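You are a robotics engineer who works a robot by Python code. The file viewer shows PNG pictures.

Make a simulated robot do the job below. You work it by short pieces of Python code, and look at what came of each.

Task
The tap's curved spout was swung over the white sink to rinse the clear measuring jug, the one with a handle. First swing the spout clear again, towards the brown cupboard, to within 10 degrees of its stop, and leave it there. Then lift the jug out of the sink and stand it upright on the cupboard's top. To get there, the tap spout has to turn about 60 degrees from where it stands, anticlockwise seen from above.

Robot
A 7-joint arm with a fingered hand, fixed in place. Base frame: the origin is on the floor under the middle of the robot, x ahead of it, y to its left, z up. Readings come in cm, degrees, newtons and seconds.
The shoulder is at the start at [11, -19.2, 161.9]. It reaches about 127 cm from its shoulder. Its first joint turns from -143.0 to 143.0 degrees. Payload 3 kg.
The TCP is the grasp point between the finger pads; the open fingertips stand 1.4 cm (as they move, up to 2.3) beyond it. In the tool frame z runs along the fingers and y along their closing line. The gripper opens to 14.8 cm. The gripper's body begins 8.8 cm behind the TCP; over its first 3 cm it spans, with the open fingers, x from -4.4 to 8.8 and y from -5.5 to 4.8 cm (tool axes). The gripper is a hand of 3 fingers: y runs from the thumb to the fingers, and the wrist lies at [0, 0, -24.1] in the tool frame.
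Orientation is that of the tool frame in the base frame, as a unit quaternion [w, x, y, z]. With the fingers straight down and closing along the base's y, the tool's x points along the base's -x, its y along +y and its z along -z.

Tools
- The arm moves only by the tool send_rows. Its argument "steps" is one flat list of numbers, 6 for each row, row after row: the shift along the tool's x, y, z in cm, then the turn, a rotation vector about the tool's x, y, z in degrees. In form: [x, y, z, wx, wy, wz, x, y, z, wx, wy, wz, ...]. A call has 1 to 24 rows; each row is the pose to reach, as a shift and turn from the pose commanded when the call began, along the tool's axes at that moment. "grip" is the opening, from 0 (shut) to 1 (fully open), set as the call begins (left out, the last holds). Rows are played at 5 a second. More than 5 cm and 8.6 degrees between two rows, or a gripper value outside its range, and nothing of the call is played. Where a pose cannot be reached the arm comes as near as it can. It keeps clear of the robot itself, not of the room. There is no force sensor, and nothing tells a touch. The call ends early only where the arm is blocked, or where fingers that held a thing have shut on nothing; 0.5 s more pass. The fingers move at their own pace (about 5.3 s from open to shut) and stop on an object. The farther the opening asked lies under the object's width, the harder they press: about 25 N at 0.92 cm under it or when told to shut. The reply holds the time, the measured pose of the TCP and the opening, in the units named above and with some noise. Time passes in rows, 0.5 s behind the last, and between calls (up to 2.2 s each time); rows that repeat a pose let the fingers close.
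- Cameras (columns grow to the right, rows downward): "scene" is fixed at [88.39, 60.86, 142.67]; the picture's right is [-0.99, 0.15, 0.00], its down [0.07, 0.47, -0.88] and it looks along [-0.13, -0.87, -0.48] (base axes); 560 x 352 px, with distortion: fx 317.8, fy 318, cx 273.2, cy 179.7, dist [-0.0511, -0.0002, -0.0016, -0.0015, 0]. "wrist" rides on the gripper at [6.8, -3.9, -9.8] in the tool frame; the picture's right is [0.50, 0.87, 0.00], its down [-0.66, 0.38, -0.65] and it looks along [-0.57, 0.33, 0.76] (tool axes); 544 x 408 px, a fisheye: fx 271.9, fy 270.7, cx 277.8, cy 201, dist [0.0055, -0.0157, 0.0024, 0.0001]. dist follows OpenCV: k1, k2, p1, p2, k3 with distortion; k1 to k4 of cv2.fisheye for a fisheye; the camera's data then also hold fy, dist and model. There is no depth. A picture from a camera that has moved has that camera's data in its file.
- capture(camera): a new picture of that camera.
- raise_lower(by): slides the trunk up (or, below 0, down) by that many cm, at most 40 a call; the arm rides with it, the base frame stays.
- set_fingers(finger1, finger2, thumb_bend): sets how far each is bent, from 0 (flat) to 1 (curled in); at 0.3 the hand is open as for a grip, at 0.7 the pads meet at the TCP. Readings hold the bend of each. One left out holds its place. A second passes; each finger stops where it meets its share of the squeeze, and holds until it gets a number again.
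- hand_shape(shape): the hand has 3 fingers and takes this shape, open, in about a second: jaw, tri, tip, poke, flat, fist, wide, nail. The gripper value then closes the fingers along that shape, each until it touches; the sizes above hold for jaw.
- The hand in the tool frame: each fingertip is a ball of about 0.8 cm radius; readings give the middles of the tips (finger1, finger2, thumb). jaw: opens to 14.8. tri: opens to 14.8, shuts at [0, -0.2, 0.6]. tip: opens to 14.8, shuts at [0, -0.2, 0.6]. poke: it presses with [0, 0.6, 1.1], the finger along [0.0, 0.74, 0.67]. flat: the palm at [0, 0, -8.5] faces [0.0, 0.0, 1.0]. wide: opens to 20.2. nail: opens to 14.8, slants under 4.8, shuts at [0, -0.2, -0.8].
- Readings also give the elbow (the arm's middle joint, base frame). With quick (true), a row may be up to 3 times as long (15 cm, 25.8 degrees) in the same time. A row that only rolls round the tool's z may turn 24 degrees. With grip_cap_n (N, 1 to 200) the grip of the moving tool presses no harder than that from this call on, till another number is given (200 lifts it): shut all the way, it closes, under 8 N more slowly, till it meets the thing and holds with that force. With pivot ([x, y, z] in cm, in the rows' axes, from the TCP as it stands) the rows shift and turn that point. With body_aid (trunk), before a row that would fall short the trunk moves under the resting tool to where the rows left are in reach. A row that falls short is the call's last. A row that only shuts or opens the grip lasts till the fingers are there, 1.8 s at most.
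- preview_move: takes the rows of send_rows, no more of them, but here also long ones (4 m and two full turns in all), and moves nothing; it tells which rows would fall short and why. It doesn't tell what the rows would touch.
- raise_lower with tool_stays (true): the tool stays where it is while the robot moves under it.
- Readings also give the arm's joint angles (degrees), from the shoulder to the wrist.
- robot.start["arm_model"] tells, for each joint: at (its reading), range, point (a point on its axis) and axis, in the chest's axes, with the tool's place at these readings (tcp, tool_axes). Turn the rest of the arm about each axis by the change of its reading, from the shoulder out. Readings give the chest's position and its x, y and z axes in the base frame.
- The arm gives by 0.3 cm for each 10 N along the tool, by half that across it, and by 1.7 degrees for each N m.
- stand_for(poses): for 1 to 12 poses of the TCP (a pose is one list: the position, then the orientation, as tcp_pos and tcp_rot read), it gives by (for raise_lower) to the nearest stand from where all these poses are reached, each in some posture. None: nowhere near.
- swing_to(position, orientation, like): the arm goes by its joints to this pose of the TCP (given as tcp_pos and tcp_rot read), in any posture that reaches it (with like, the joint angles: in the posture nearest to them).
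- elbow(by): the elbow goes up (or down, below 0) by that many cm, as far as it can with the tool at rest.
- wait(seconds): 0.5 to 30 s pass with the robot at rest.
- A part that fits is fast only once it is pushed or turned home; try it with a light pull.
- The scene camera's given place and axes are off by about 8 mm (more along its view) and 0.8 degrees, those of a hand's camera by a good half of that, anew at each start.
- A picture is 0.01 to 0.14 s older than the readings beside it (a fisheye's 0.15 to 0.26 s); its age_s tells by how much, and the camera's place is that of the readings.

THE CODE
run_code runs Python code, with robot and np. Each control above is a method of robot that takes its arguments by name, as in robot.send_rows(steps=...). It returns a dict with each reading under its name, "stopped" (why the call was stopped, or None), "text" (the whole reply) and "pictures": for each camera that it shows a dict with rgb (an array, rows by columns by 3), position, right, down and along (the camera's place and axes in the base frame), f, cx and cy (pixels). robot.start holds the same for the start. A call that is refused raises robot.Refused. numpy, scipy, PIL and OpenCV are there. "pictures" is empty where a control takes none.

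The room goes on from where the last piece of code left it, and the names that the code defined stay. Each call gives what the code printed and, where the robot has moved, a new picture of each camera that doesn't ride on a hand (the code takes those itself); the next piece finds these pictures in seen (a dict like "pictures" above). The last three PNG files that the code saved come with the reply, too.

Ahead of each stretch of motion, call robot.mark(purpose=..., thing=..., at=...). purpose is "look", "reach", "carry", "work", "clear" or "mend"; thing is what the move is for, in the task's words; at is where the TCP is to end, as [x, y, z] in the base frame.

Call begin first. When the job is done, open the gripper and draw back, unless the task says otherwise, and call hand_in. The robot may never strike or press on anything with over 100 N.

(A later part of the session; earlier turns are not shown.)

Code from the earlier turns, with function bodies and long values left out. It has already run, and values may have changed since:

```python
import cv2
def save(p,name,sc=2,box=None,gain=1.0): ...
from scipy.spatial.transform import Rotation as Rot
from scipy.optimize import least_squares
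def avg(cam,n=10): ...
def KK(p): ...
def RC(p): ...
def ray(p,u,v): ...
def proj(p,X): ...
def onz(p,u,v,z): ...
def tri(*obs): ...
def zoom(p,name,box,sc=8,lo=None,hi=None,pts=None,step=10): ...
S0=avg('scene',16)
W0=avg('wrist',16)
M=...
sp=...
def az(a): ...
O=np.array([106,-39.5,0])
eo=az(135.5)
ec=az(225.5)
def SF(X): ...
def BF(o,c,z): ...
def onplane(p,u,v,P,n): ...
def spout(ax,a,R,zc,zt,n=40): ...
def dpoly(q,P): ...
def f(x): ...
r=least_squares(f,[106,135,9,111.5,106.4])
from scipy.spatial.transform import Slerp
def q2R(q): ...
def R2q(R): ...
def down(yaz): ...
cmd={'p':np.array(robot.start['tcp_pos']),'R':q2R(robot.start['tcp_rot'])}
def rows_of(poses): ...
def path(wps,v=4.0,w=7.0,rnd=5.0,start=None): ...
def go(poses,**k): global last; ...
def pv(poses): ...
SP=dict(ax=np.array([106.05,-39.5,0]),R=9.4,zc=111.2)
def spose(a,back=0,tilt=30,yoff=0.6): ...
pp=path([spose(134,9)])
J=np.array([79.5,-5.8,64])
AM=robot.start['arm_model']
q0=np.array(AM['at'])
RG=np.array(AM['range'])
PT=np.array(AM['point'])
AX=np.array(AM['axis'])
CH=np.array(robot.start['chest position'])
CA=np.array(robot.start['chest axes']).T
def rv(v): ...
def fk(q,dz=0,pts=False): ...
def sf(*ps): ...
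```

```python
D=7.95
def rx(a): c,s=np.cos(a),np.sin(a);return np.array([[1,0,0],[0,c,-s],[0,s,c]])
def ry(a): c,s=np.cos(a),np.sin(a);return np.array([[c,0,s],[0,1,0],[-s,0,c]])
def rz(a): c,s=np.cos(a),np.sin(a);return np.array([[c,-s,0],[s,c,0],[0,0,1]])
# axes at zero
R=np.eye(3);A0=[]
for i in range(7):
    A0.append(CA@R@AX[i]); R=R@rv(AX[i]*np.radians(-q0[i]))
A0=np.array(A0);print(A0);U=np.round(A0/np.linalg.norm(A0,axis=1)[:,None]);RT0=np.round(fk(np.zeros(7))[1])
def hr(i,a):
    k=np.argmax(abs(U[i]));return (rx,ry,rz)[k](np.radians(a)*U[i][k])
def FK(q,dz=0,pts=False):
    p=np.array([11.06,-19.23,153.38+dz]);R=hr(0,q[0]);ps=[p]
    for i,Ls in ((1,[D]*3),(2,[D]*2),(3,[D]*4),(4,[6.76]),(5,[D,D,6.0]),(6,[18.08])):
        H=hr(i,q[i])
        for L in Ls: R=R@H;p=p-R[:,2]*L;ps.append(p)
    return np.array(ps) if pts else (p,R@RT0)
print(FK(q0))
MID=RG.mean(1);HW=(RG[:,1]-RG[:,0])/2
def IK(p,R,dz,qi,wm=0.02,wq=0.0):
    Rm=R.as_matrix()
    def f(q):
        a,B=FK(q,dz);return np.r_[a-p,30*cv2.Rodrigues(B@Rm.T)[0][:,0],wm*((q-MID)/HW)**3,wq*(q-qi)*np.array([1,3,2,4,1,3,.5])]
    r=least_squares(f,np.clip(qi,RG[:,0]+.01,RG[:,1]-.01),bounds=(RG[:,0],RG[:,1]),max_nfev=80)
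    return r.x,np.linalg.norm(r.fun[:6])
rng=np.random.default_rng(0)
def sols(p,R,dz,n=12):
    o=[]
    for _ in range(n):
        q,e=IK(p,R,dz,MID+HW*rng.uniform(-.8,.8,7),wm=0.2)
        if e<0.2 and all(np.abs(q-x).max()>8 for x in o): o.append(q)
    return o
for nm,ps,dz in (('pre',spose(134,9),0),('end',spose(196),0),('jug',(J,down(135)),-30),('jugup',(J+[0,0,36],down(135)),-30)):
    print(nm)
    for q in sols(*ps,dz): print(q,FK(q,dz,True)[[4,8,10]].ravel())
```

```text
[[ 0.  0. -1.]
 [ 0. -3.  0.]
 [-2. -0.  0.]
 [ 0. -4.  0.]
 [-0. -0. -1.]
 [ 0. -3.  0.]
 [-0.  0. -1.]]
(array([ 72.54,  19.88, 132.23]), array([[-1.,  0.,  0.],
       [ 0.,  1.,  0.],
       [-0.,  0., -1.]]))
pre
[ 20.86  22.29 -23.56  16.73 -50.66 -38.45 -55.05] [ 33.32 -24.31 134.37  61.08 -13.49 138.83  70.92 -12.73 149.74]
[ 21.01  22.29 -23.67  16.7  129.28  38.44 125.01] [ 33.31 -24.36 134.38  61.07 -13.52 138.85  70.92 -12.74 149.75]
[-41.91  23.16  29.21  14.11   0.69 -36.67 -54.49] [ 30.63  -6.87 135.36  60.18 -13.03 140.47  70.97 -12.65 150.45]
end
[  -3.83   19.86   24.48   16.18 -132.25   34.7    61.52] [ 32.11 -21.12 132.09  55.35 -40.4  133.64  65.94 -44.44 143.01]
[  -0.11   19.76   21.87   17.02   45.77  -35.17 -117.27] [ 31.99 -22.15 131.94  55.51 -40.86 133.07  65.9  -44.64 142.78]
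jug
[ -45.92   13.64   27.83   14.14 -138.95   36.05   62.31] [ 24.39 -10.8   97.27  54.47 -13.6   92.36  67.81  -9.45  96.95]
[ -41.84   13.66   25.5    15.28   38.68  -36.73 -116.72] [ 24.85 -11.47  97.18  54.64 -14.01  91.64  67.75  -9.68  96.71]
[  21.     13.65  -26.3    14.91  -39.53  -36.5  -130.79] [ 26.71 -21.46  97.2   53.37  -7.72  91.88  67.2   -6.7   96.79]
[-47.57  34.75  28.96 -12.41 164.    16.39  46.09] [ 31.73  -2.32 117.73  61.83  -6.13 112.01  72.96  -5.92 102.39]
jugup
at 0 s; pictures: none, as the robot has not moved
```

```python
for tilt in (0,15,30,45,60,75):
    print('tilt',tilt);q=q0.copy()
    for a,b in ((134,9),(134,0),(150,0),(165,0),(180,0),(198,0),(198,8)):
        q,e=IK(*spose(a,b,tilt),0,q,wm=0.2);print('  ',a,b,q,round(e,2))
```

```text
tilt 0
   134 9 [  8.38  35.01  -0.     0.67   0.   -34.07 -52.38] 4.1
   134 0 [  8.38  32.81   0.     0.64   0.   -32.06 -52.38] 3.59
   150 0 [  9.8   32.84  -0.     0.68  -0.   -32.59 -69.8 ] 2.58
   165 0 [ 11.34  32.85  -0.     0.7    0.   -32.84 -86.34] 2.11
   180 0 [  12.94   32.85   -0.      0.7     0.    -32.82 -102.94] 2.14
   198 0 [  14.75   32.83   -0.      0.67    0.    -32.46 -122.75] 2.83
   198 8 [  14.75   34.8    -0.      0.7     0.    -34.27 -122.75] 3.26
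tilt 15
   134 9 [ 31.86  32.65 -19.87   4.81  -7.31 -35.44 -38.61] 0.0
   134 0 [ 28.31  30.62 -17.02   3.77 -10.79 -32.36 -40.44] 0.0
   150 0 [ 42.32  29.15 -24.35   5.69 -10.82 -32.89 -56.66] 0.0
   165 0 [ 49.26  28.22 -26.62   6.7   -9.05 -33.04 -74.25] 0.0
   180 0 [ 52.64  28.7  -25.98   6.12  -2.78 -32.35 -91.86] 0.0
   198 0 [  49.12   30.04  -20.39    4.51    6.69  -31.53 -115.01] 0.0
   198 8 [  53.59   31.71  -22.4     5.69   10.5   -34.21 -112.93] 0.0
tilt 30
   134 9 [ 20.86  22.29 -23.56  16.73 -50.67 -38.45 -55.05] 0.0
   134 0 [ 24.23  21.77 -21.72  13.98 -43.99 -34.7  -50.01] 0.0
   150 0 [ 26.89  18.5  -23.18  18.72 -44.04 -35.   -76.45] 0.0
   165 0 [ 32.42  17.23 -24.2   20.65 -37.43 -35.59 -96.74] 0.0
   180 0 [  40.72   17.4   -24.6    20.25  -26.03  -36.28 -112.21] 0.0
   198 0 [  55.37   20.32  -25.73   15.12   -7.6   -34.76 -124.69] 0.0
   198 8 [  57.73   20.5   -28.24   17.96  -10.8   -38.95 -125.82] 0.0
tilt 45
   134 9 [ 39.67  37.   -36.    -2.78 -22.16 -28.16  -7.74] 6.1
   134 0 [ 41.99  37.   -36.    -6.32 -25.67 -21.83  -2.98] 2.58
   150 0 [ 48.7   37.   -36.    -5.98 -17.73 -18.81 -24.51] 7.92
   165 0 [ 59.77  37.   -36.    -5.35   3.43 -15.42 -60.09] 10.39
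   180 0 [  70.89   37.    -36.     -5.86   35.67  -13.26 -106.88] 9.17
   198 0 [  78.96   37.    -36.     -6.61   60.66  -14.33 -147.6 ] 3.92
   198 8 [  53.55   14.15  -27.06   24.73   -9.83  -39.   -139.05] 0.01
tilt 60
   134 9 [ -1.04  12.57 -21.09  22.68 -82.01 -26.94 -54.81] 0.0
   134 0 [  7.16  13.47 -18.83  19.38 -73.96 -25.11 -48.68] 0.0
   150 0 [ 10.71   9.5  -20.12  25.52 -54.47 -22.65 -81.86] 0.0
   165 0 [  16.77    7.89  -16.28   28.83  -25.04  -25.4  -104.99] 0.0
   180 0 [ 13.17   8.59  15.71  27.81  38.37 -24.38 -88.6 ] 0.0
   198 0 [  18.44   11.95   17.36   22.14   67.42  -24.56 -121.39] 0.0
   198 8 [  26.13   11.11   19.54   25.34   75.02  -26.18 -115.56] 0.0
tilt 75
   134 9 [ 14.48  37.   -36.   -17.   -59.13 -23.82  53.97] 3.86
   134 0 [ 23.6   37.   -36.   -16.63 -67.61 -20.91  53.98] 0.48
   150 0 [ 30.07  35.4  -36.   -17.   -86.39 -20.23  60.2 ] 7.91
   165 0 [  48.98   32.27  -36.    -17.   -132.47  -20.3    76.2 ] 12.77
   180 0 [  61.67   33.02  -36.    -17.   -164.    -18.24   90.74] 12.4
   198 0 [  61.61   34.55  -36.    -17.   -164.    -16.36   90.03] 16.36
   198 8 [  65.36   33.74  -36.    -17.   -164.    -17.52   87.64] 21.94
at 0 s; pictures: none, as the robot has not moved
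```

```python
for tilt in (15,20):
    print('TILT',tilt)
    qg,e=IK(*spose(134,9,tilt),0,q0,wm=0.2);print(qg,e)
    pp=path([spose(134,9,tilt)]);print(len(pp));pv(pp)
    sp_=np.ones(15);sp_[[0,-1]]=.5;sp_[[1,-2]]=.85;ts=np.cumsum(sp_)/sp_.sum()
    pj=[(FK(q0+(qg-q0)*t)[0],Rot.from_matrix(FK(q0+(qg-q0)*t)[1])) for t in ts];print(np.array([p for p,_ in pj]).T)
    pv(pj+[spose(a,0,tilt) for a in (134,150,165,180,200)]+[spose(200,8,tilt)])
```

```text
TILT 15
[ 31.86  32.65 -19.87   4.81  -7.31 -35.44 -38.61] 0.0014856848582777144
15
every row is in reach
fingertips at the last pose, as now bent (base frame): [[94.6, -21.3, 126.6], [104.1, -31.1, 130.3], [90.5, -34.7, 128.5]]
[[ 74.02  76.47  79.22  81.82  84.26  86.51  88.57  90.41  92.04  93.44  94.6   95.51  96.17  96.53  96.64]
 [ 18.67  16.5   13.75  10.79   7.63   4.29   0.78  -2.89  -6.7  -10.65 -14.7  -18.86 -23.09 -26.73 -28.9 ]
 [132.24 132.24 132.2  132.11 131.99 131.82 131.62 131.37 131.09 130.76 130.41 130.01 129.59 129.21 128.97]]
every row is in reach
fingertips at the last pose, as now bent (base frame): [[84.7, -42.1, 125.7], [97.6, -37.5, 129.4], [95.3, -51.4, 127.6]]
TILT 20
[ 38.62  30.76 -26.41   6.95 -16.33 -36.1  -36.3 ] 0.0020687557403693173
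15
would fall short: row 4, 5, 6, 7, 8, 9, 10 (row 4: joint 3, 6 at its end (1 is at the shoulder); short by 0.4 cm and 0.0 degrees; another posture of the arm reaches the last pose; with body_aid the robot looks for a place from which the rows are in reach)
fingertips at the last pose, as now bent (base frame): [[93.7, -20.3, 125.6], [102.9, -29.9, 130.5], [89.4, -33.7, 128.1]]
[[ 73.94  76.25  78.85  81.32  83.63  85.77  87.73  89.5   91.07  92.42  93.54  94.44  95.09  95.45  95.58]
 [ 18.67  16.51  13.78  10.86   7.77   4.5    1.07  -2.51  -6.22 -10.06 -14.   -18.04 -22.15 -25.69 -27.79]
 [132.15 132.01 131.82 131.62 131.39 131.15 130.89 130.62 130.32 130.01 129.69 129.34 128.99 128.68 128.49]]
every row is in reach
fingertips at the last pose, as now bent (base frame): [[83.5, -42.5, 124.7], [96.1, -38.0, 129.5], [94.0, -51.8, 127.1]]
at 0 s; pictures: scene
```

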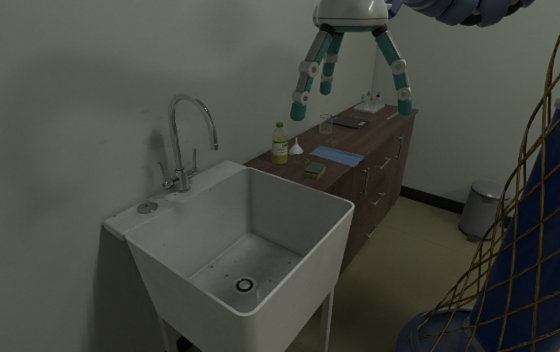

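```python
TL=15
robot.mark(purpose='reach',thing='tap spout',at=[float(v) for v in spose(134,0,TL)[0]])
go(path([spose(134,8,TL)]),grip=0.5)
W1=avg('wrist',10);S1=avg('scene',10)
zoom(W1,'a.png',(0,0,544,408),2.5,step=50,pts=spout([106.05,-39.5],134,9.4,111.2,106.8)[::3])
zoom(S1,'b.png',(110,0,290,210),5)
```

```text
clock: 4.5
tcp_pos: [96.54, -29.25, 128.2]
tcp_rot: [0.119, 0.389, 0.912, -0.051]
finger_gap: 7.34
shape: jaw
bend: [0.5, 0.5, 0.5]
fingertips: [[3.93, 2.18, 0.67], [-3.91, 2.11, 0.56], [0.06, -4.49, 0.62]]
joint angles: [34.7, 33.3, -21.6, 3.8, -5.7, -34.6, -37.0]
elbow: [65.25, -26.85, 153.44]
joints allow a turn about the tool's z of: [210.0, -130.0]
trunk travel left (down, up): [-73.6, 15.4]
chest position: [0.34, -0.22, 153.41]
chest axes: [[1.0, 0.0001, -0.0023], [-0.0001, 1.0, 0.0017], [0.0023, -0.0017, 1.0]]
err [-0.28 -0.17  0.19] [ 0.07  0.1  -0.2 ]
at 4 s; pictures: scene, a.png, b.png
```

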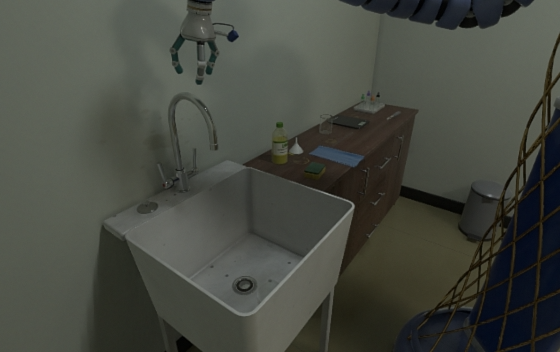

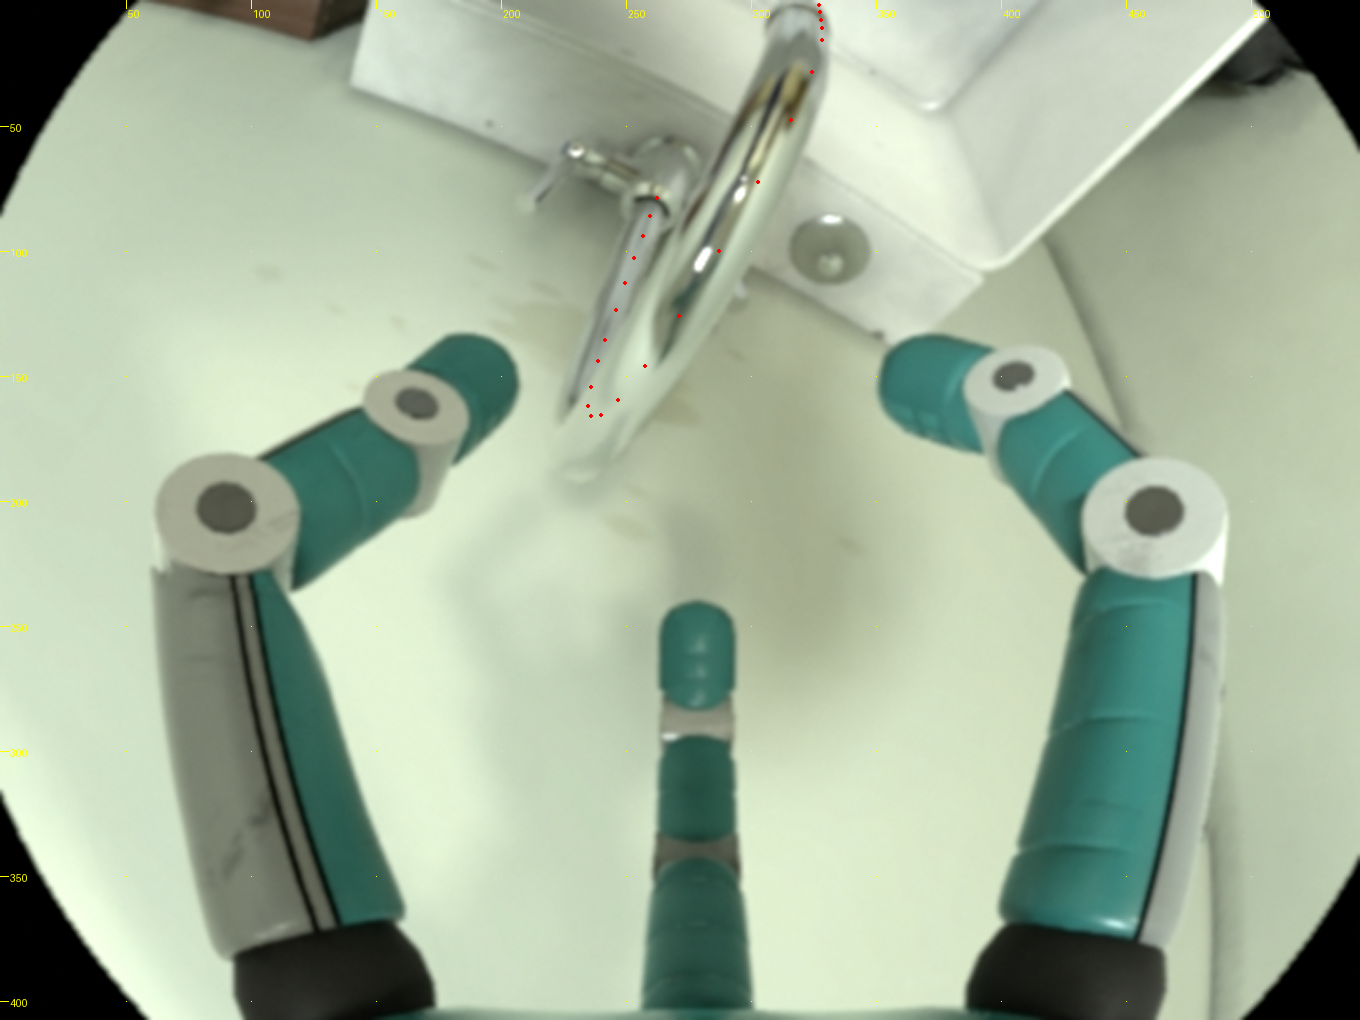

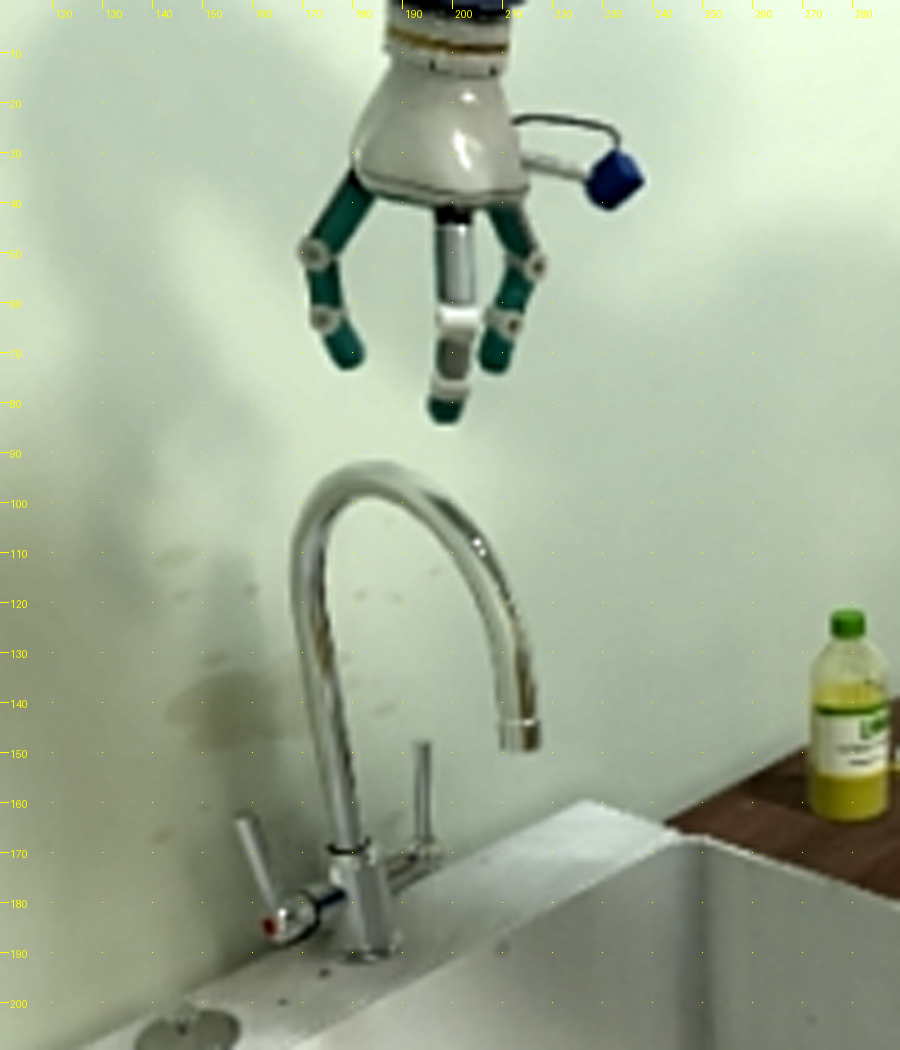

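```python
r1=last
zoom(W1,'a.png',(190,0,360,200),6)
zoom(W1,'b.png',(40,0,240,110),6)
zoom(W1,'c.png',(320,0,520,190),6)
```

```text
at 4 s; pictures: a.png, b.png, c.png
```

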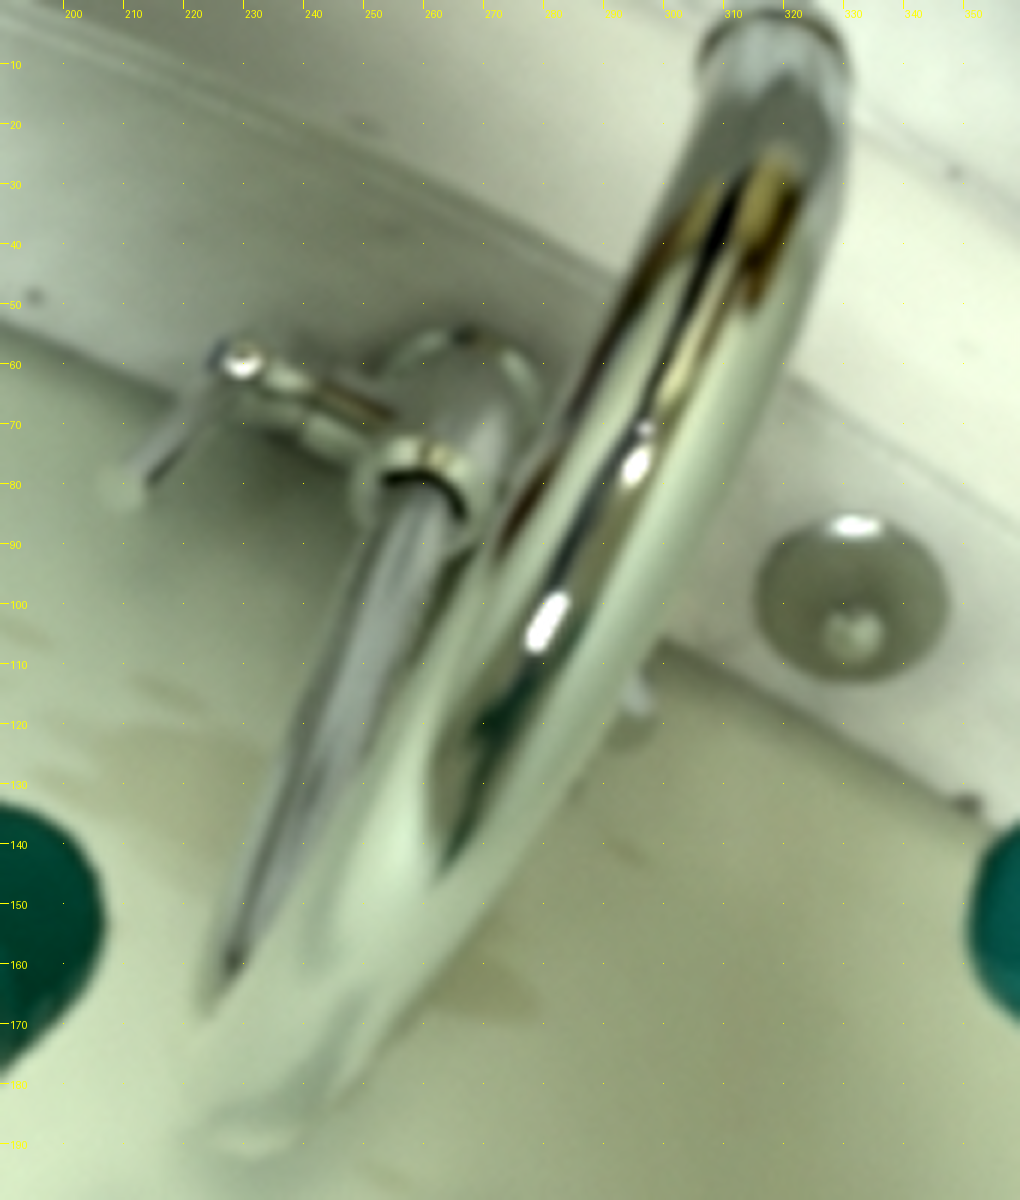

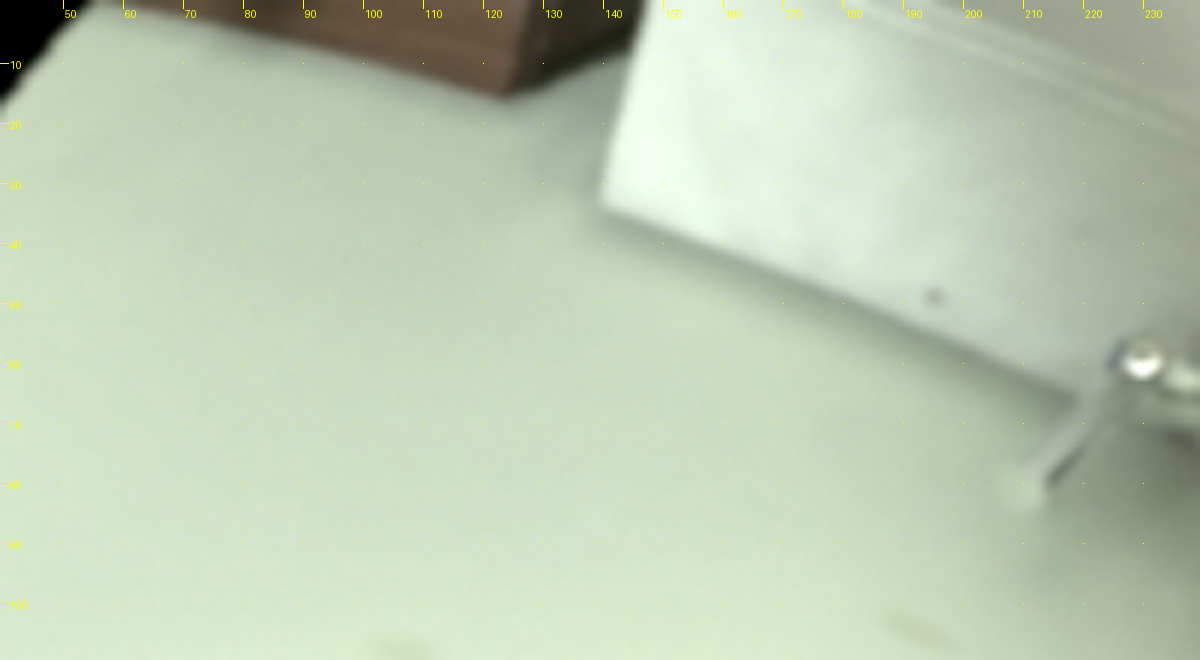

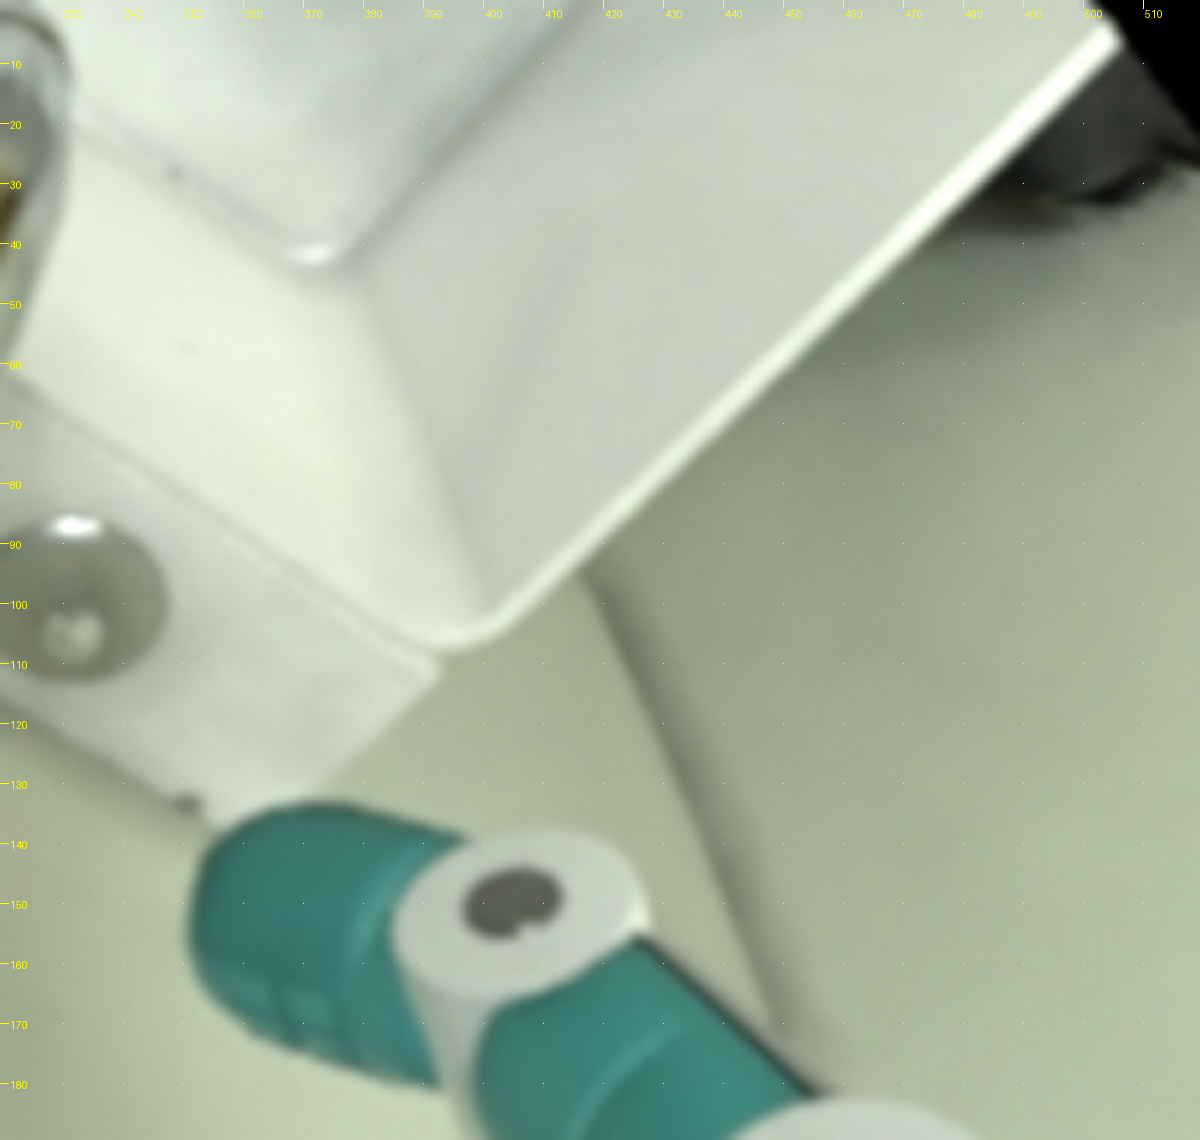

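```python
def corr(p,x,extra=None):
    x=x[:6] if p['model']!='fisheye' else x[6:12]
    if extra is not None: x=x+extra
    R=RC(p);q=dict(p);q['position']=p['position']+R@x[:3];R=R@rv(np.radians(x[3:6]));q['right'],q['down'],q['along']=R.T;return q
V={'S':S0,'W0':W0,'W1':W1}
OB={k:{'S':a,'W0':b} for k,(a,b) in M.items() if k not in('backc',)}
OB['plug']['W1']=(331.3,99.5);OB['tapbase']['W1']=(265.8,67.5);OB['tapneck']['W1']=(258.5,85);OB['lever']['W1']=(293.5,120.5)
OB['lever2']={'S':(194,148),'W1':(209.7,81)};OB['backR']={'S':(227,159.7),'W1':(140,33.5)};OB['chip']={'S':(114.5,215.3),'W1':(350.5,133.5),'W0':(56,161.5)}
OB['rimBL']={'S':(126,236),'W1':(396,106)}
def tips(r): return np.array(r['tcp_pos'])+q2R(r['tcp_rot']).apply(np.array(r['fingertips']))
KN=[]
for X,a,b in zip(tips(robot.start),[(404.7,108.3),(297.2,113.5),(324.8,89)],[(442,121),(277.7,288),(116,119)]): KN+=[('S',X,a,1.5)]
for X,a in zip(tips(r1),[(198.5,81),(179.2,70.2),(208.3,71.3)]): KN+=[('S',X,a,0.8)]
for X,a in zip(tips(r1),[(370,153),(278,254),(188,152)]): KN+=[('W1',X,a,5)]
def BA():
    names=list(OB);ws=[v for v in V if v!='S']
    X0=np.concatenate([tri(*[(V[v],*uv) for v,uv in OB[k].items()])[0] for k in names])
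    def cams(x): return {v:corr(V[v],x,None if v=='S' else x[12+6*ws.index(v):18+6*ws.index(v)]) for v in V}
    n0=12+6*len(ws)
    def f(x):
        C=cams(x);o=[x[:12]/np.array([.5,.5,.8,.5,.5,.5,.3,.3,.4,.3,.3,.3]),x[12:n0]/np.tile([.08,.08,.08,.1,.1,.1],len(ws))]
        for i,k in enumerate(names):
            for v,uv in OB[k].items(): o.append((proj(C[v],x[n0+3*i:n0+3*i+3])[0]-uv)/0.8)
        for v,X,uv,s in KN: o.append((proj(C[v],X)[0]-uv)/s)
        return np.concatenate(o)
    r=least_squares(f,np.r_[np.zeros(n0),X0],loss='soft_l1')
    C=cams(r.x);L={k:r.x[n0+3*i:n0+3*i+3] for i,k in enumerate(names)}
    print(r.x[:12])
    for k in names: print(k,L[k],SF(L[k]),[round(float(np.linalg.norm(proj(C[v],L[k])[0]-uv)),1) for v,uv in OB[k].items()])
    print([(proj(C[v],X)[0]-uv).round(1).tolist() for v,X,uv,s in KN])
    return r.x[:12],C,L
XC,C,L=BA()
spw=[(258.5,85),(252,100),(244.3,120),(236.5,140),(318.3,13),(317.5,22),(312,40),(303,60),(294,80),(283.5,100),(272,120),(260,140),(247,162)]
def f(x):
    X=spout(x[:2],*x[2:]);P=proj(C['S'],X);Q=proj(C['W1'],X)
    return np.r_[[dpoly(np.array(q),P)/.5 for q in sp],(P[-1]-sp[-1])/.5,[dpoly(np.array(q),Q)/1.5 for q in spw],(x[:2]-(L['tapneck'][:2]+L['tapbase'][:2])/2)/.3]
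r=least_squares(f,[106,-39.5,135,9.4,111.2,106.8]);print(r.x,r.fun);SX=r.x
zoom(C['W1'],'a.png',(190,0,360,200),5,pts=spout(SX[:2],*SX[2:])[::2])
print(SF(onplane(C['W1'],124,16,C['S']['position'],np.cross(ray(C['S'],242.5,164),ray(C['S'],300,133.5)))))
```

```text
[ 0.13 -0.09 -0.41  0.02 -0.38  0.4   0.   -0.31  0.1   0.25 -0.01 -0.33]
drain [ 87.68 -21.88  55.23] [25.42  0.28 55.23] [0.1, 0.1]
spot1 [ 94.   -27.42  55.36] [17.03 -0.2  55.36] [0.1, 0.1]
spot2 [ 99.66 -33.01  55.36] [ 9.08 -0.18 55.36] [0.1, 0.1]
plug [117.03 -29.81  86.52] [ -1.08 -14.64  86.52] [0.4, 0.3, 0.4]
red [111.97 -35.63  91.26] [-1.54 -6.95 91.26] [0.1, 0.1]
lever [112.09 -35.41  99.4 ] [-1.48 -7.18 99.4 ] [0.8, 0.8, 0.1]
tapbase [106.88 -40.76  86.8 ] [-1.51  0.28 86.8 ] [0.8, 0.1, 0.4]
tapneck [106.87 -40.71  94.36] [-1.47  0.26 94.36] [0.1, 0.2, 0.1]
corner [88.6  15.72 86.35] [ 51.12 -27.19  86.35] [0.6, 0.6]
lever2 [101.62 -46.06  99.48] [-1.47  7.75 99.48] [0.1, 0.0]
backR [ 90.62 -63.55  86.06] [-5.89 27.94 86.06] [0.2, 0.1]
chip [126.74 -26.93  86.31] [ -5.98 -23.5   86.31] [0.2, 0.1, 0.2]
rimBL [120.62 -16.2   85.82] [  5.91 -26.86  85.82] [0.2, 0.1]
[[0.1, 0.1], [1.2, 0.1], [0.3, -0.1], [-0.1, -0.1], [0.2, -0.4], [-0.6, 0.3], [-4.2, -0.4], [-1.7, -2.5], [4.7, 0.2]]
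[106.84 -40.69 134.43   9.41 111.34 106.54] [ 0.5   0.08  0.23  0.35  0.16  0.49  0.07  0.11  0.2   0.17  0.36  0.05  0.53  0.08  0.35  0.03  0.03 -0.    1.17  0.41  0.4   0.61  0.24  0.01
  0.46  0.53  0.08  0.22  0.12  0.09  0.87 -0.13  0.17]
[-6.07 36.34 80.22]
at 4 s; pictures: a.png
```

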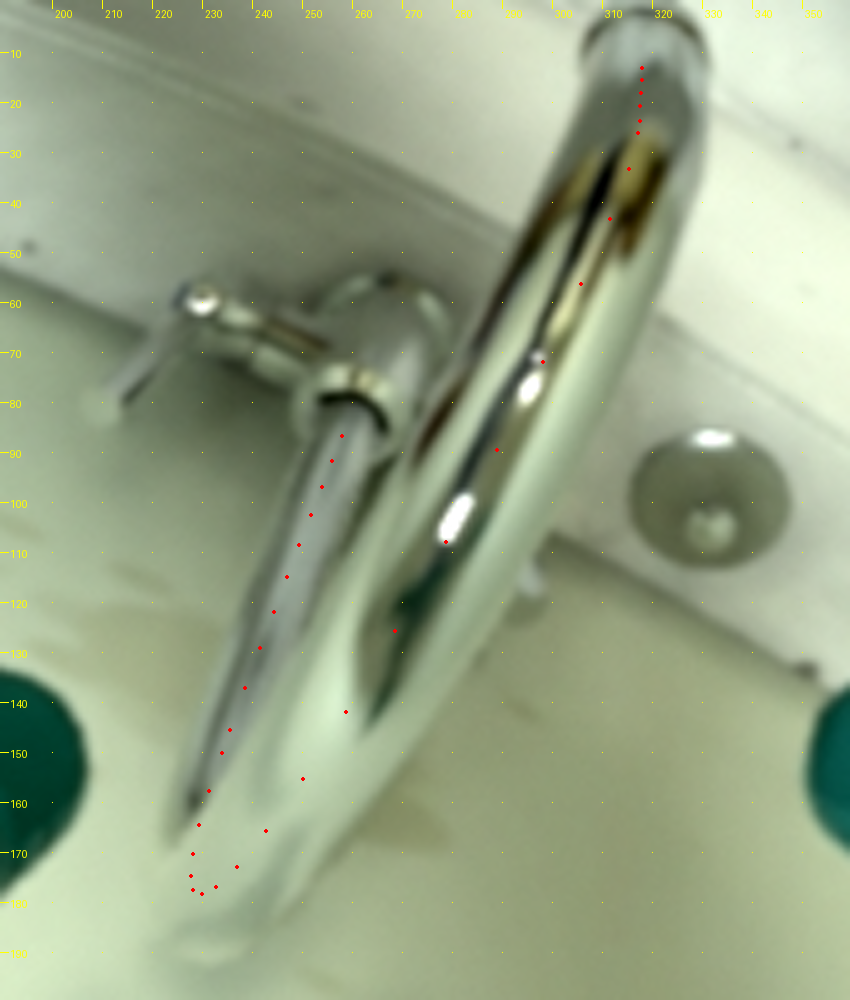

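```python
SP=dict(ax=np.array([106.85,-40.7,0]),R=9.41,zc=111.34);A_0=134.4
g=spose(A_0,0.1,TL)
robot.mark(purpose='reach',thing='tap spout',at=[float(v) for v in g[0]])
go(path([g],v=2.5),grip=0.33)
go([g]*2,grip=0.0,grip_cap_n=15)
W2=avg('wrist',6);S2=avg('scene',6);r2=last
X=spout(SX[:2],*SX[2:])[::3]
zoom(corr(W2,XC),'a.png',(0,0,544,408),2,step=50,pts=X)
zoom(corr(S2,XC),'b.png',(130,40,270,200),6,pts=X)
```

```text
clock: 6.0
tcp_pos: [98.57, -31.81, 120.6]
tcp_rot: [0.12, 0.386, 0.913, -0.05]
finger_gap: 5.02
shape: jaw
bend: [0.57, 0.56, 0.56]
fingertips: [[2.79, 1.56, 0.63], [-2.93, 1.7, 0.68], [0.06, -3.13, 0.54]]
joint angles: [29.5, 31.2, -17.2, 3.2, -9.5, -32.0, -41.1]
elbow: [67.06, -27.68, 148.1]
joints allow a turn about the tool's z of: [230.0, -130.0]
trunk travel left (down, up): [-73.6, 15.4]
chest position: [0.37, -0.21, 153.4]
chest axes: [[1.0, -0.0001, -0.0026], [0.0001, 1.0, 0.0016], [0.0026, -0.0016, 1.0]]
err [-0.4  -0.01  0.07] [ 0.09 -0.02 -0.23]
clock: 9.0
tcp_pos: [98.54, -31.87, 120.65]
tcp_rot: [0.121, 0.386, 0.913, -0.05]
finger_gap: 2.42
shape: jaw
bend: [0.69, 0.71, 0.6]
fingertips: [[1.08, 0.79, 0.28], [-0.09, 0.82, 0.45], [0.05, -2.39, 0.62]]
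joint angles: [29.7, 31.0, -17.3, 3.4, -10.0, -32.1, -41.1]
elbow: [66.68, -27.46, 147.72]
joints allow a turn about the tool's z of: [230.0, -130.0]
trunk travel left (down, up): [-73.6, 15.4]
chest position: [0.48, -0.27, 153.44]
chest axes: [[1.0, -0.0001, -0.0029], [0.0001, 1.0, 0.002], [0.0029, -0.002, 1.0]]
err [-0.43 -0.07  0.12] [ 0.05 -0.12 -0.22]
at 9 s; pictures: scene, a.png, b.png
```

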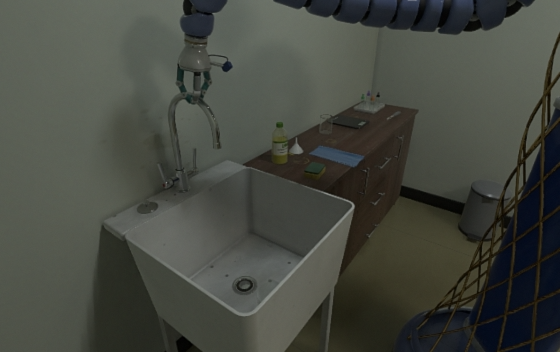

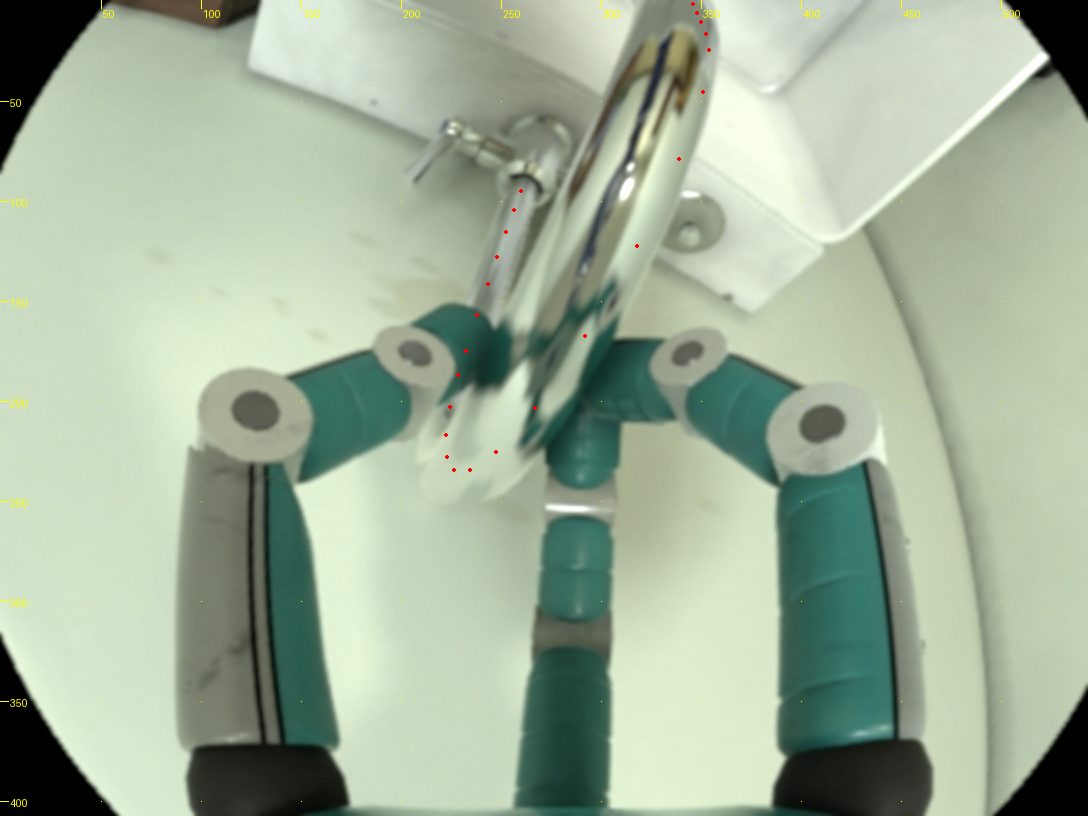

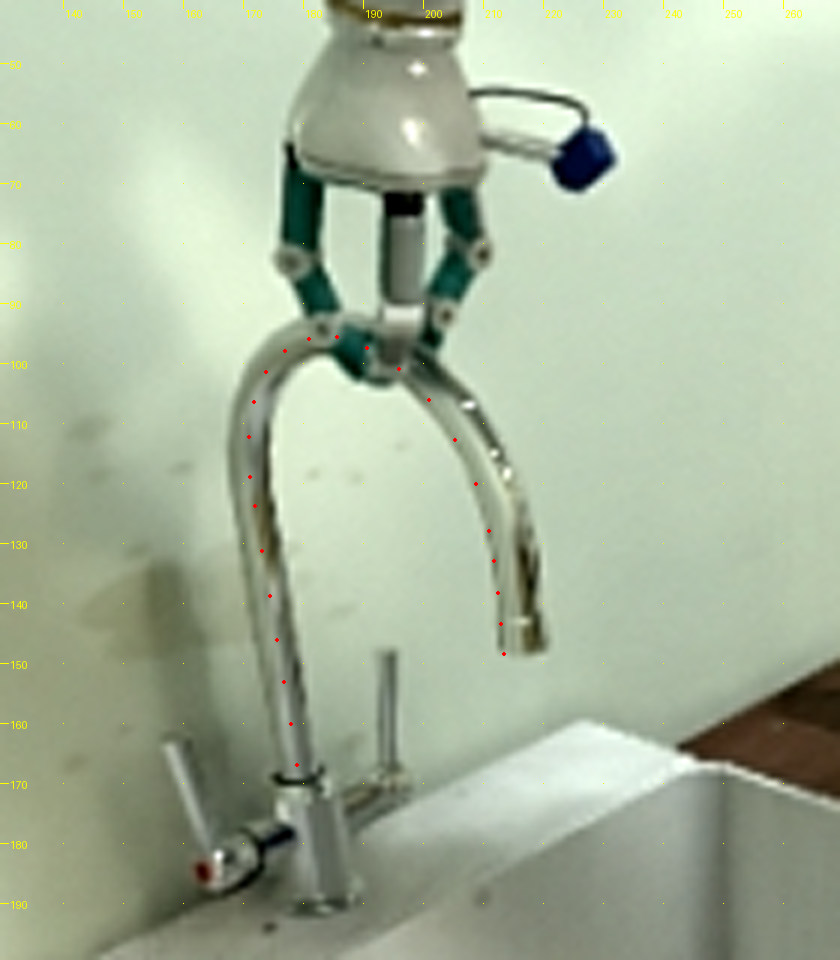

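```python
def sang(S,uv):
    c=corr(S,XC);aa=np.arange(120,230,.1);P=proj(c,[SP['ax']+az(a)*2*SX[3]+[0,0,SX[5]] for a in aa]);d=np.linalg.norm(P-uv,axis=1);return aa[d.argmin()],d.min()
print(sang(S2,(216.7,147.8)))
def ease(n):
    s=np.ones(n);s[0]=.5;s[1]=.85;s[-1]=.35;s[-2]=.6;s[-3]=.85;return np.cumsum(s)/s.sum()
pp=[spose(A_0+56*t,0.1,TL) for t in ease(14)];pv(pp)
robot.mark(purpose='work',thing='tap spout',at=[float(v) for v in pp[-1][0]])
go(pp)
W3=avg('wrist',8);S3=avg('scene',8);r3=last
X=spout(SX[:2],193.4,*SX[3:])[::3]
zoom(corr(W3,XC),'a.png',(0,0,544,408),2,step=50,pts=X)
zoom(corr(S3,XC),'b.png',(140,40,290,200),6,pts=X)
```

```text
(np.float64(138.09999999999897), np.float64(0.7144446130871354))
every row is in reach
fingertips at the last pose, as now bent (base frame): [[93.5, -41.7, 120.2], [94.7, -41.5, 120.3], [95.2, -44.7, 120.1]]
clock: 12.4
tcp_pos: [95.02, -42.18, 120.55]
tcp_rot: [0.131, -0.088, 0.987, 0.013]
finger_gap: 2.32
shape: jaw
bend: [0.69, 0.71, 0.61]
fingertips: [[1.06, 0.71, 0.13], [-0.25, 0.58, 0.51], [-0.02, -2.56, 0.64]]
joint angles: [51.8, 30.3, -23.0, 4.4, 4.8, -31.2, -105.2]
elbow: [60.65, -41.01, 146.9]
joints allow a turn about the tool's z of: [300.0, -60.0]
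trunk travel left (down, up): [-73.6, 15.4]
chest position: [0.53, -0.29, 153.45]
chest axes: [[1.0, 0.0, -0.0033], [0.0, 1.0, 0.0021], [0.0033, -0.0021, 1.0]]
err [-0.05  0.07  0.02] [ 0.17 -0.11 -0.19]
at 12 s; pictures: scene, a.png, b.png
```

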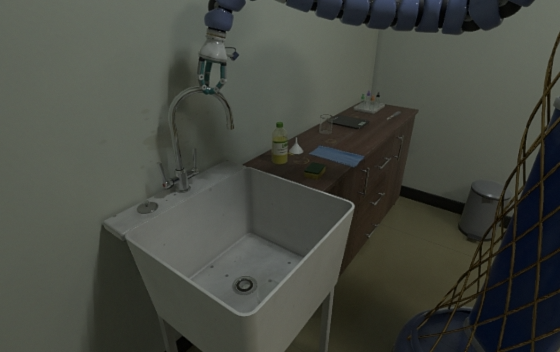

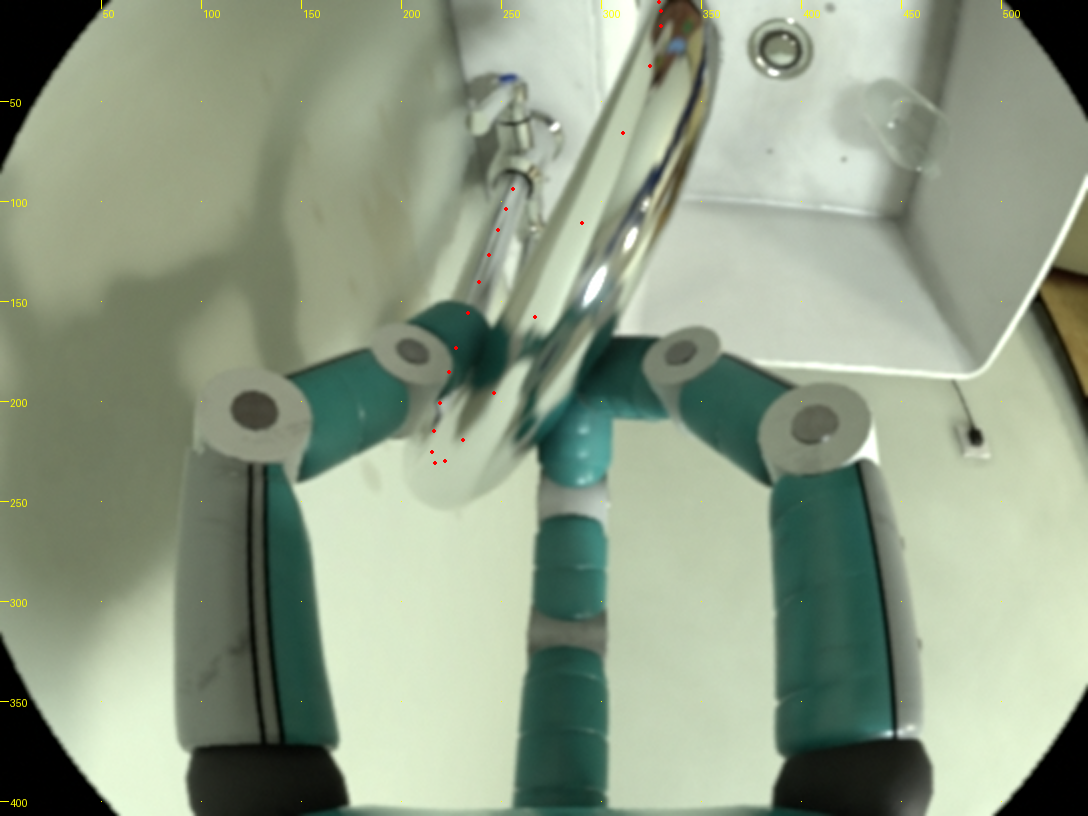

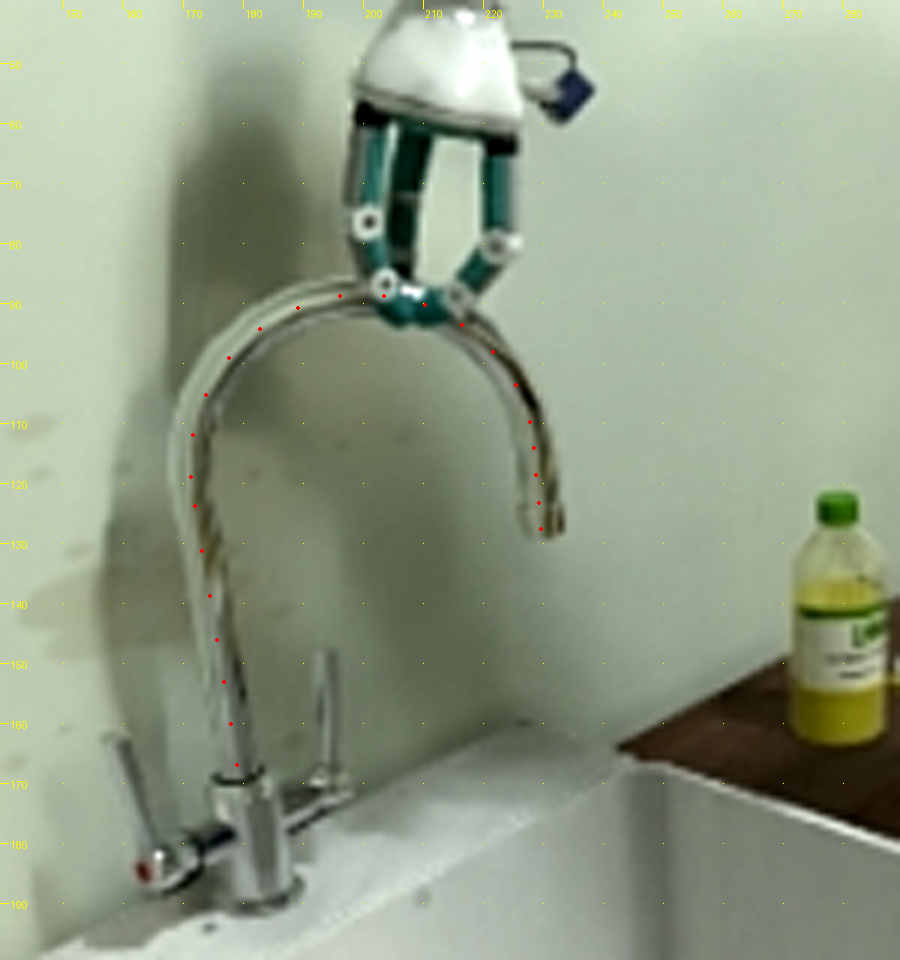

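```python
pp=[spose(A_0+56+t,0.1,TL) for t in (2,4,5.7,7)]
robot.mark(purpose='work',thing='tap spout',at=[float(v) for v in pp[-1][0]])
go(pp)
W4=avg('wrist',8);S4=avg('scene',8);r4=last
X=spout(SX[:2],198,*SX[3:])[::3]
zoom(corr(W4,XC),'a.png',(0,0,544,408),2,step=50,pts=X)
zoom(corr(S4,XC),'b.png',(140,40,290,200),6,pts=X)
zoom(corr(W4,XC),'c.png',(350,0,510,110),8)
```

```text
clock: 13.8
tcp_pos: [95.01, -43.09, 120.66]
tcp_rot: [0.128, -0.149, 0.98, 0.023]
finger_gap: 2.39
shape: jaw
bend: [0.69, 0.7, 0.6]
fingertips: [[0.98, 0.9, 0.23], [-0.43, 0.73, 0.5], [-0.04, -2.42, 0.55]]
joint angles: [49.5, 30.7, -20.3, 3.8, 8.2, -31.1, -114.5]
elbow: [61.29, -42.09, 147.23]
joints allow a turn about the tool's z of: [310.0, -50.0]
trunk travel left (down, up): [-73.6, 15.4]
chest position: [0.4, -0.05, 153.54]
chest axes: [[1.0, 0.0004, -0.0027], [-0.0004, 1.0, 0.0011], [0.0027, -0.0011, 1.0]]
err [-0.33  0.59  0.13] [ 0.36  0.17 -0.06]
at 14 s; pictures: scene, a.png, b.png, c.png
```

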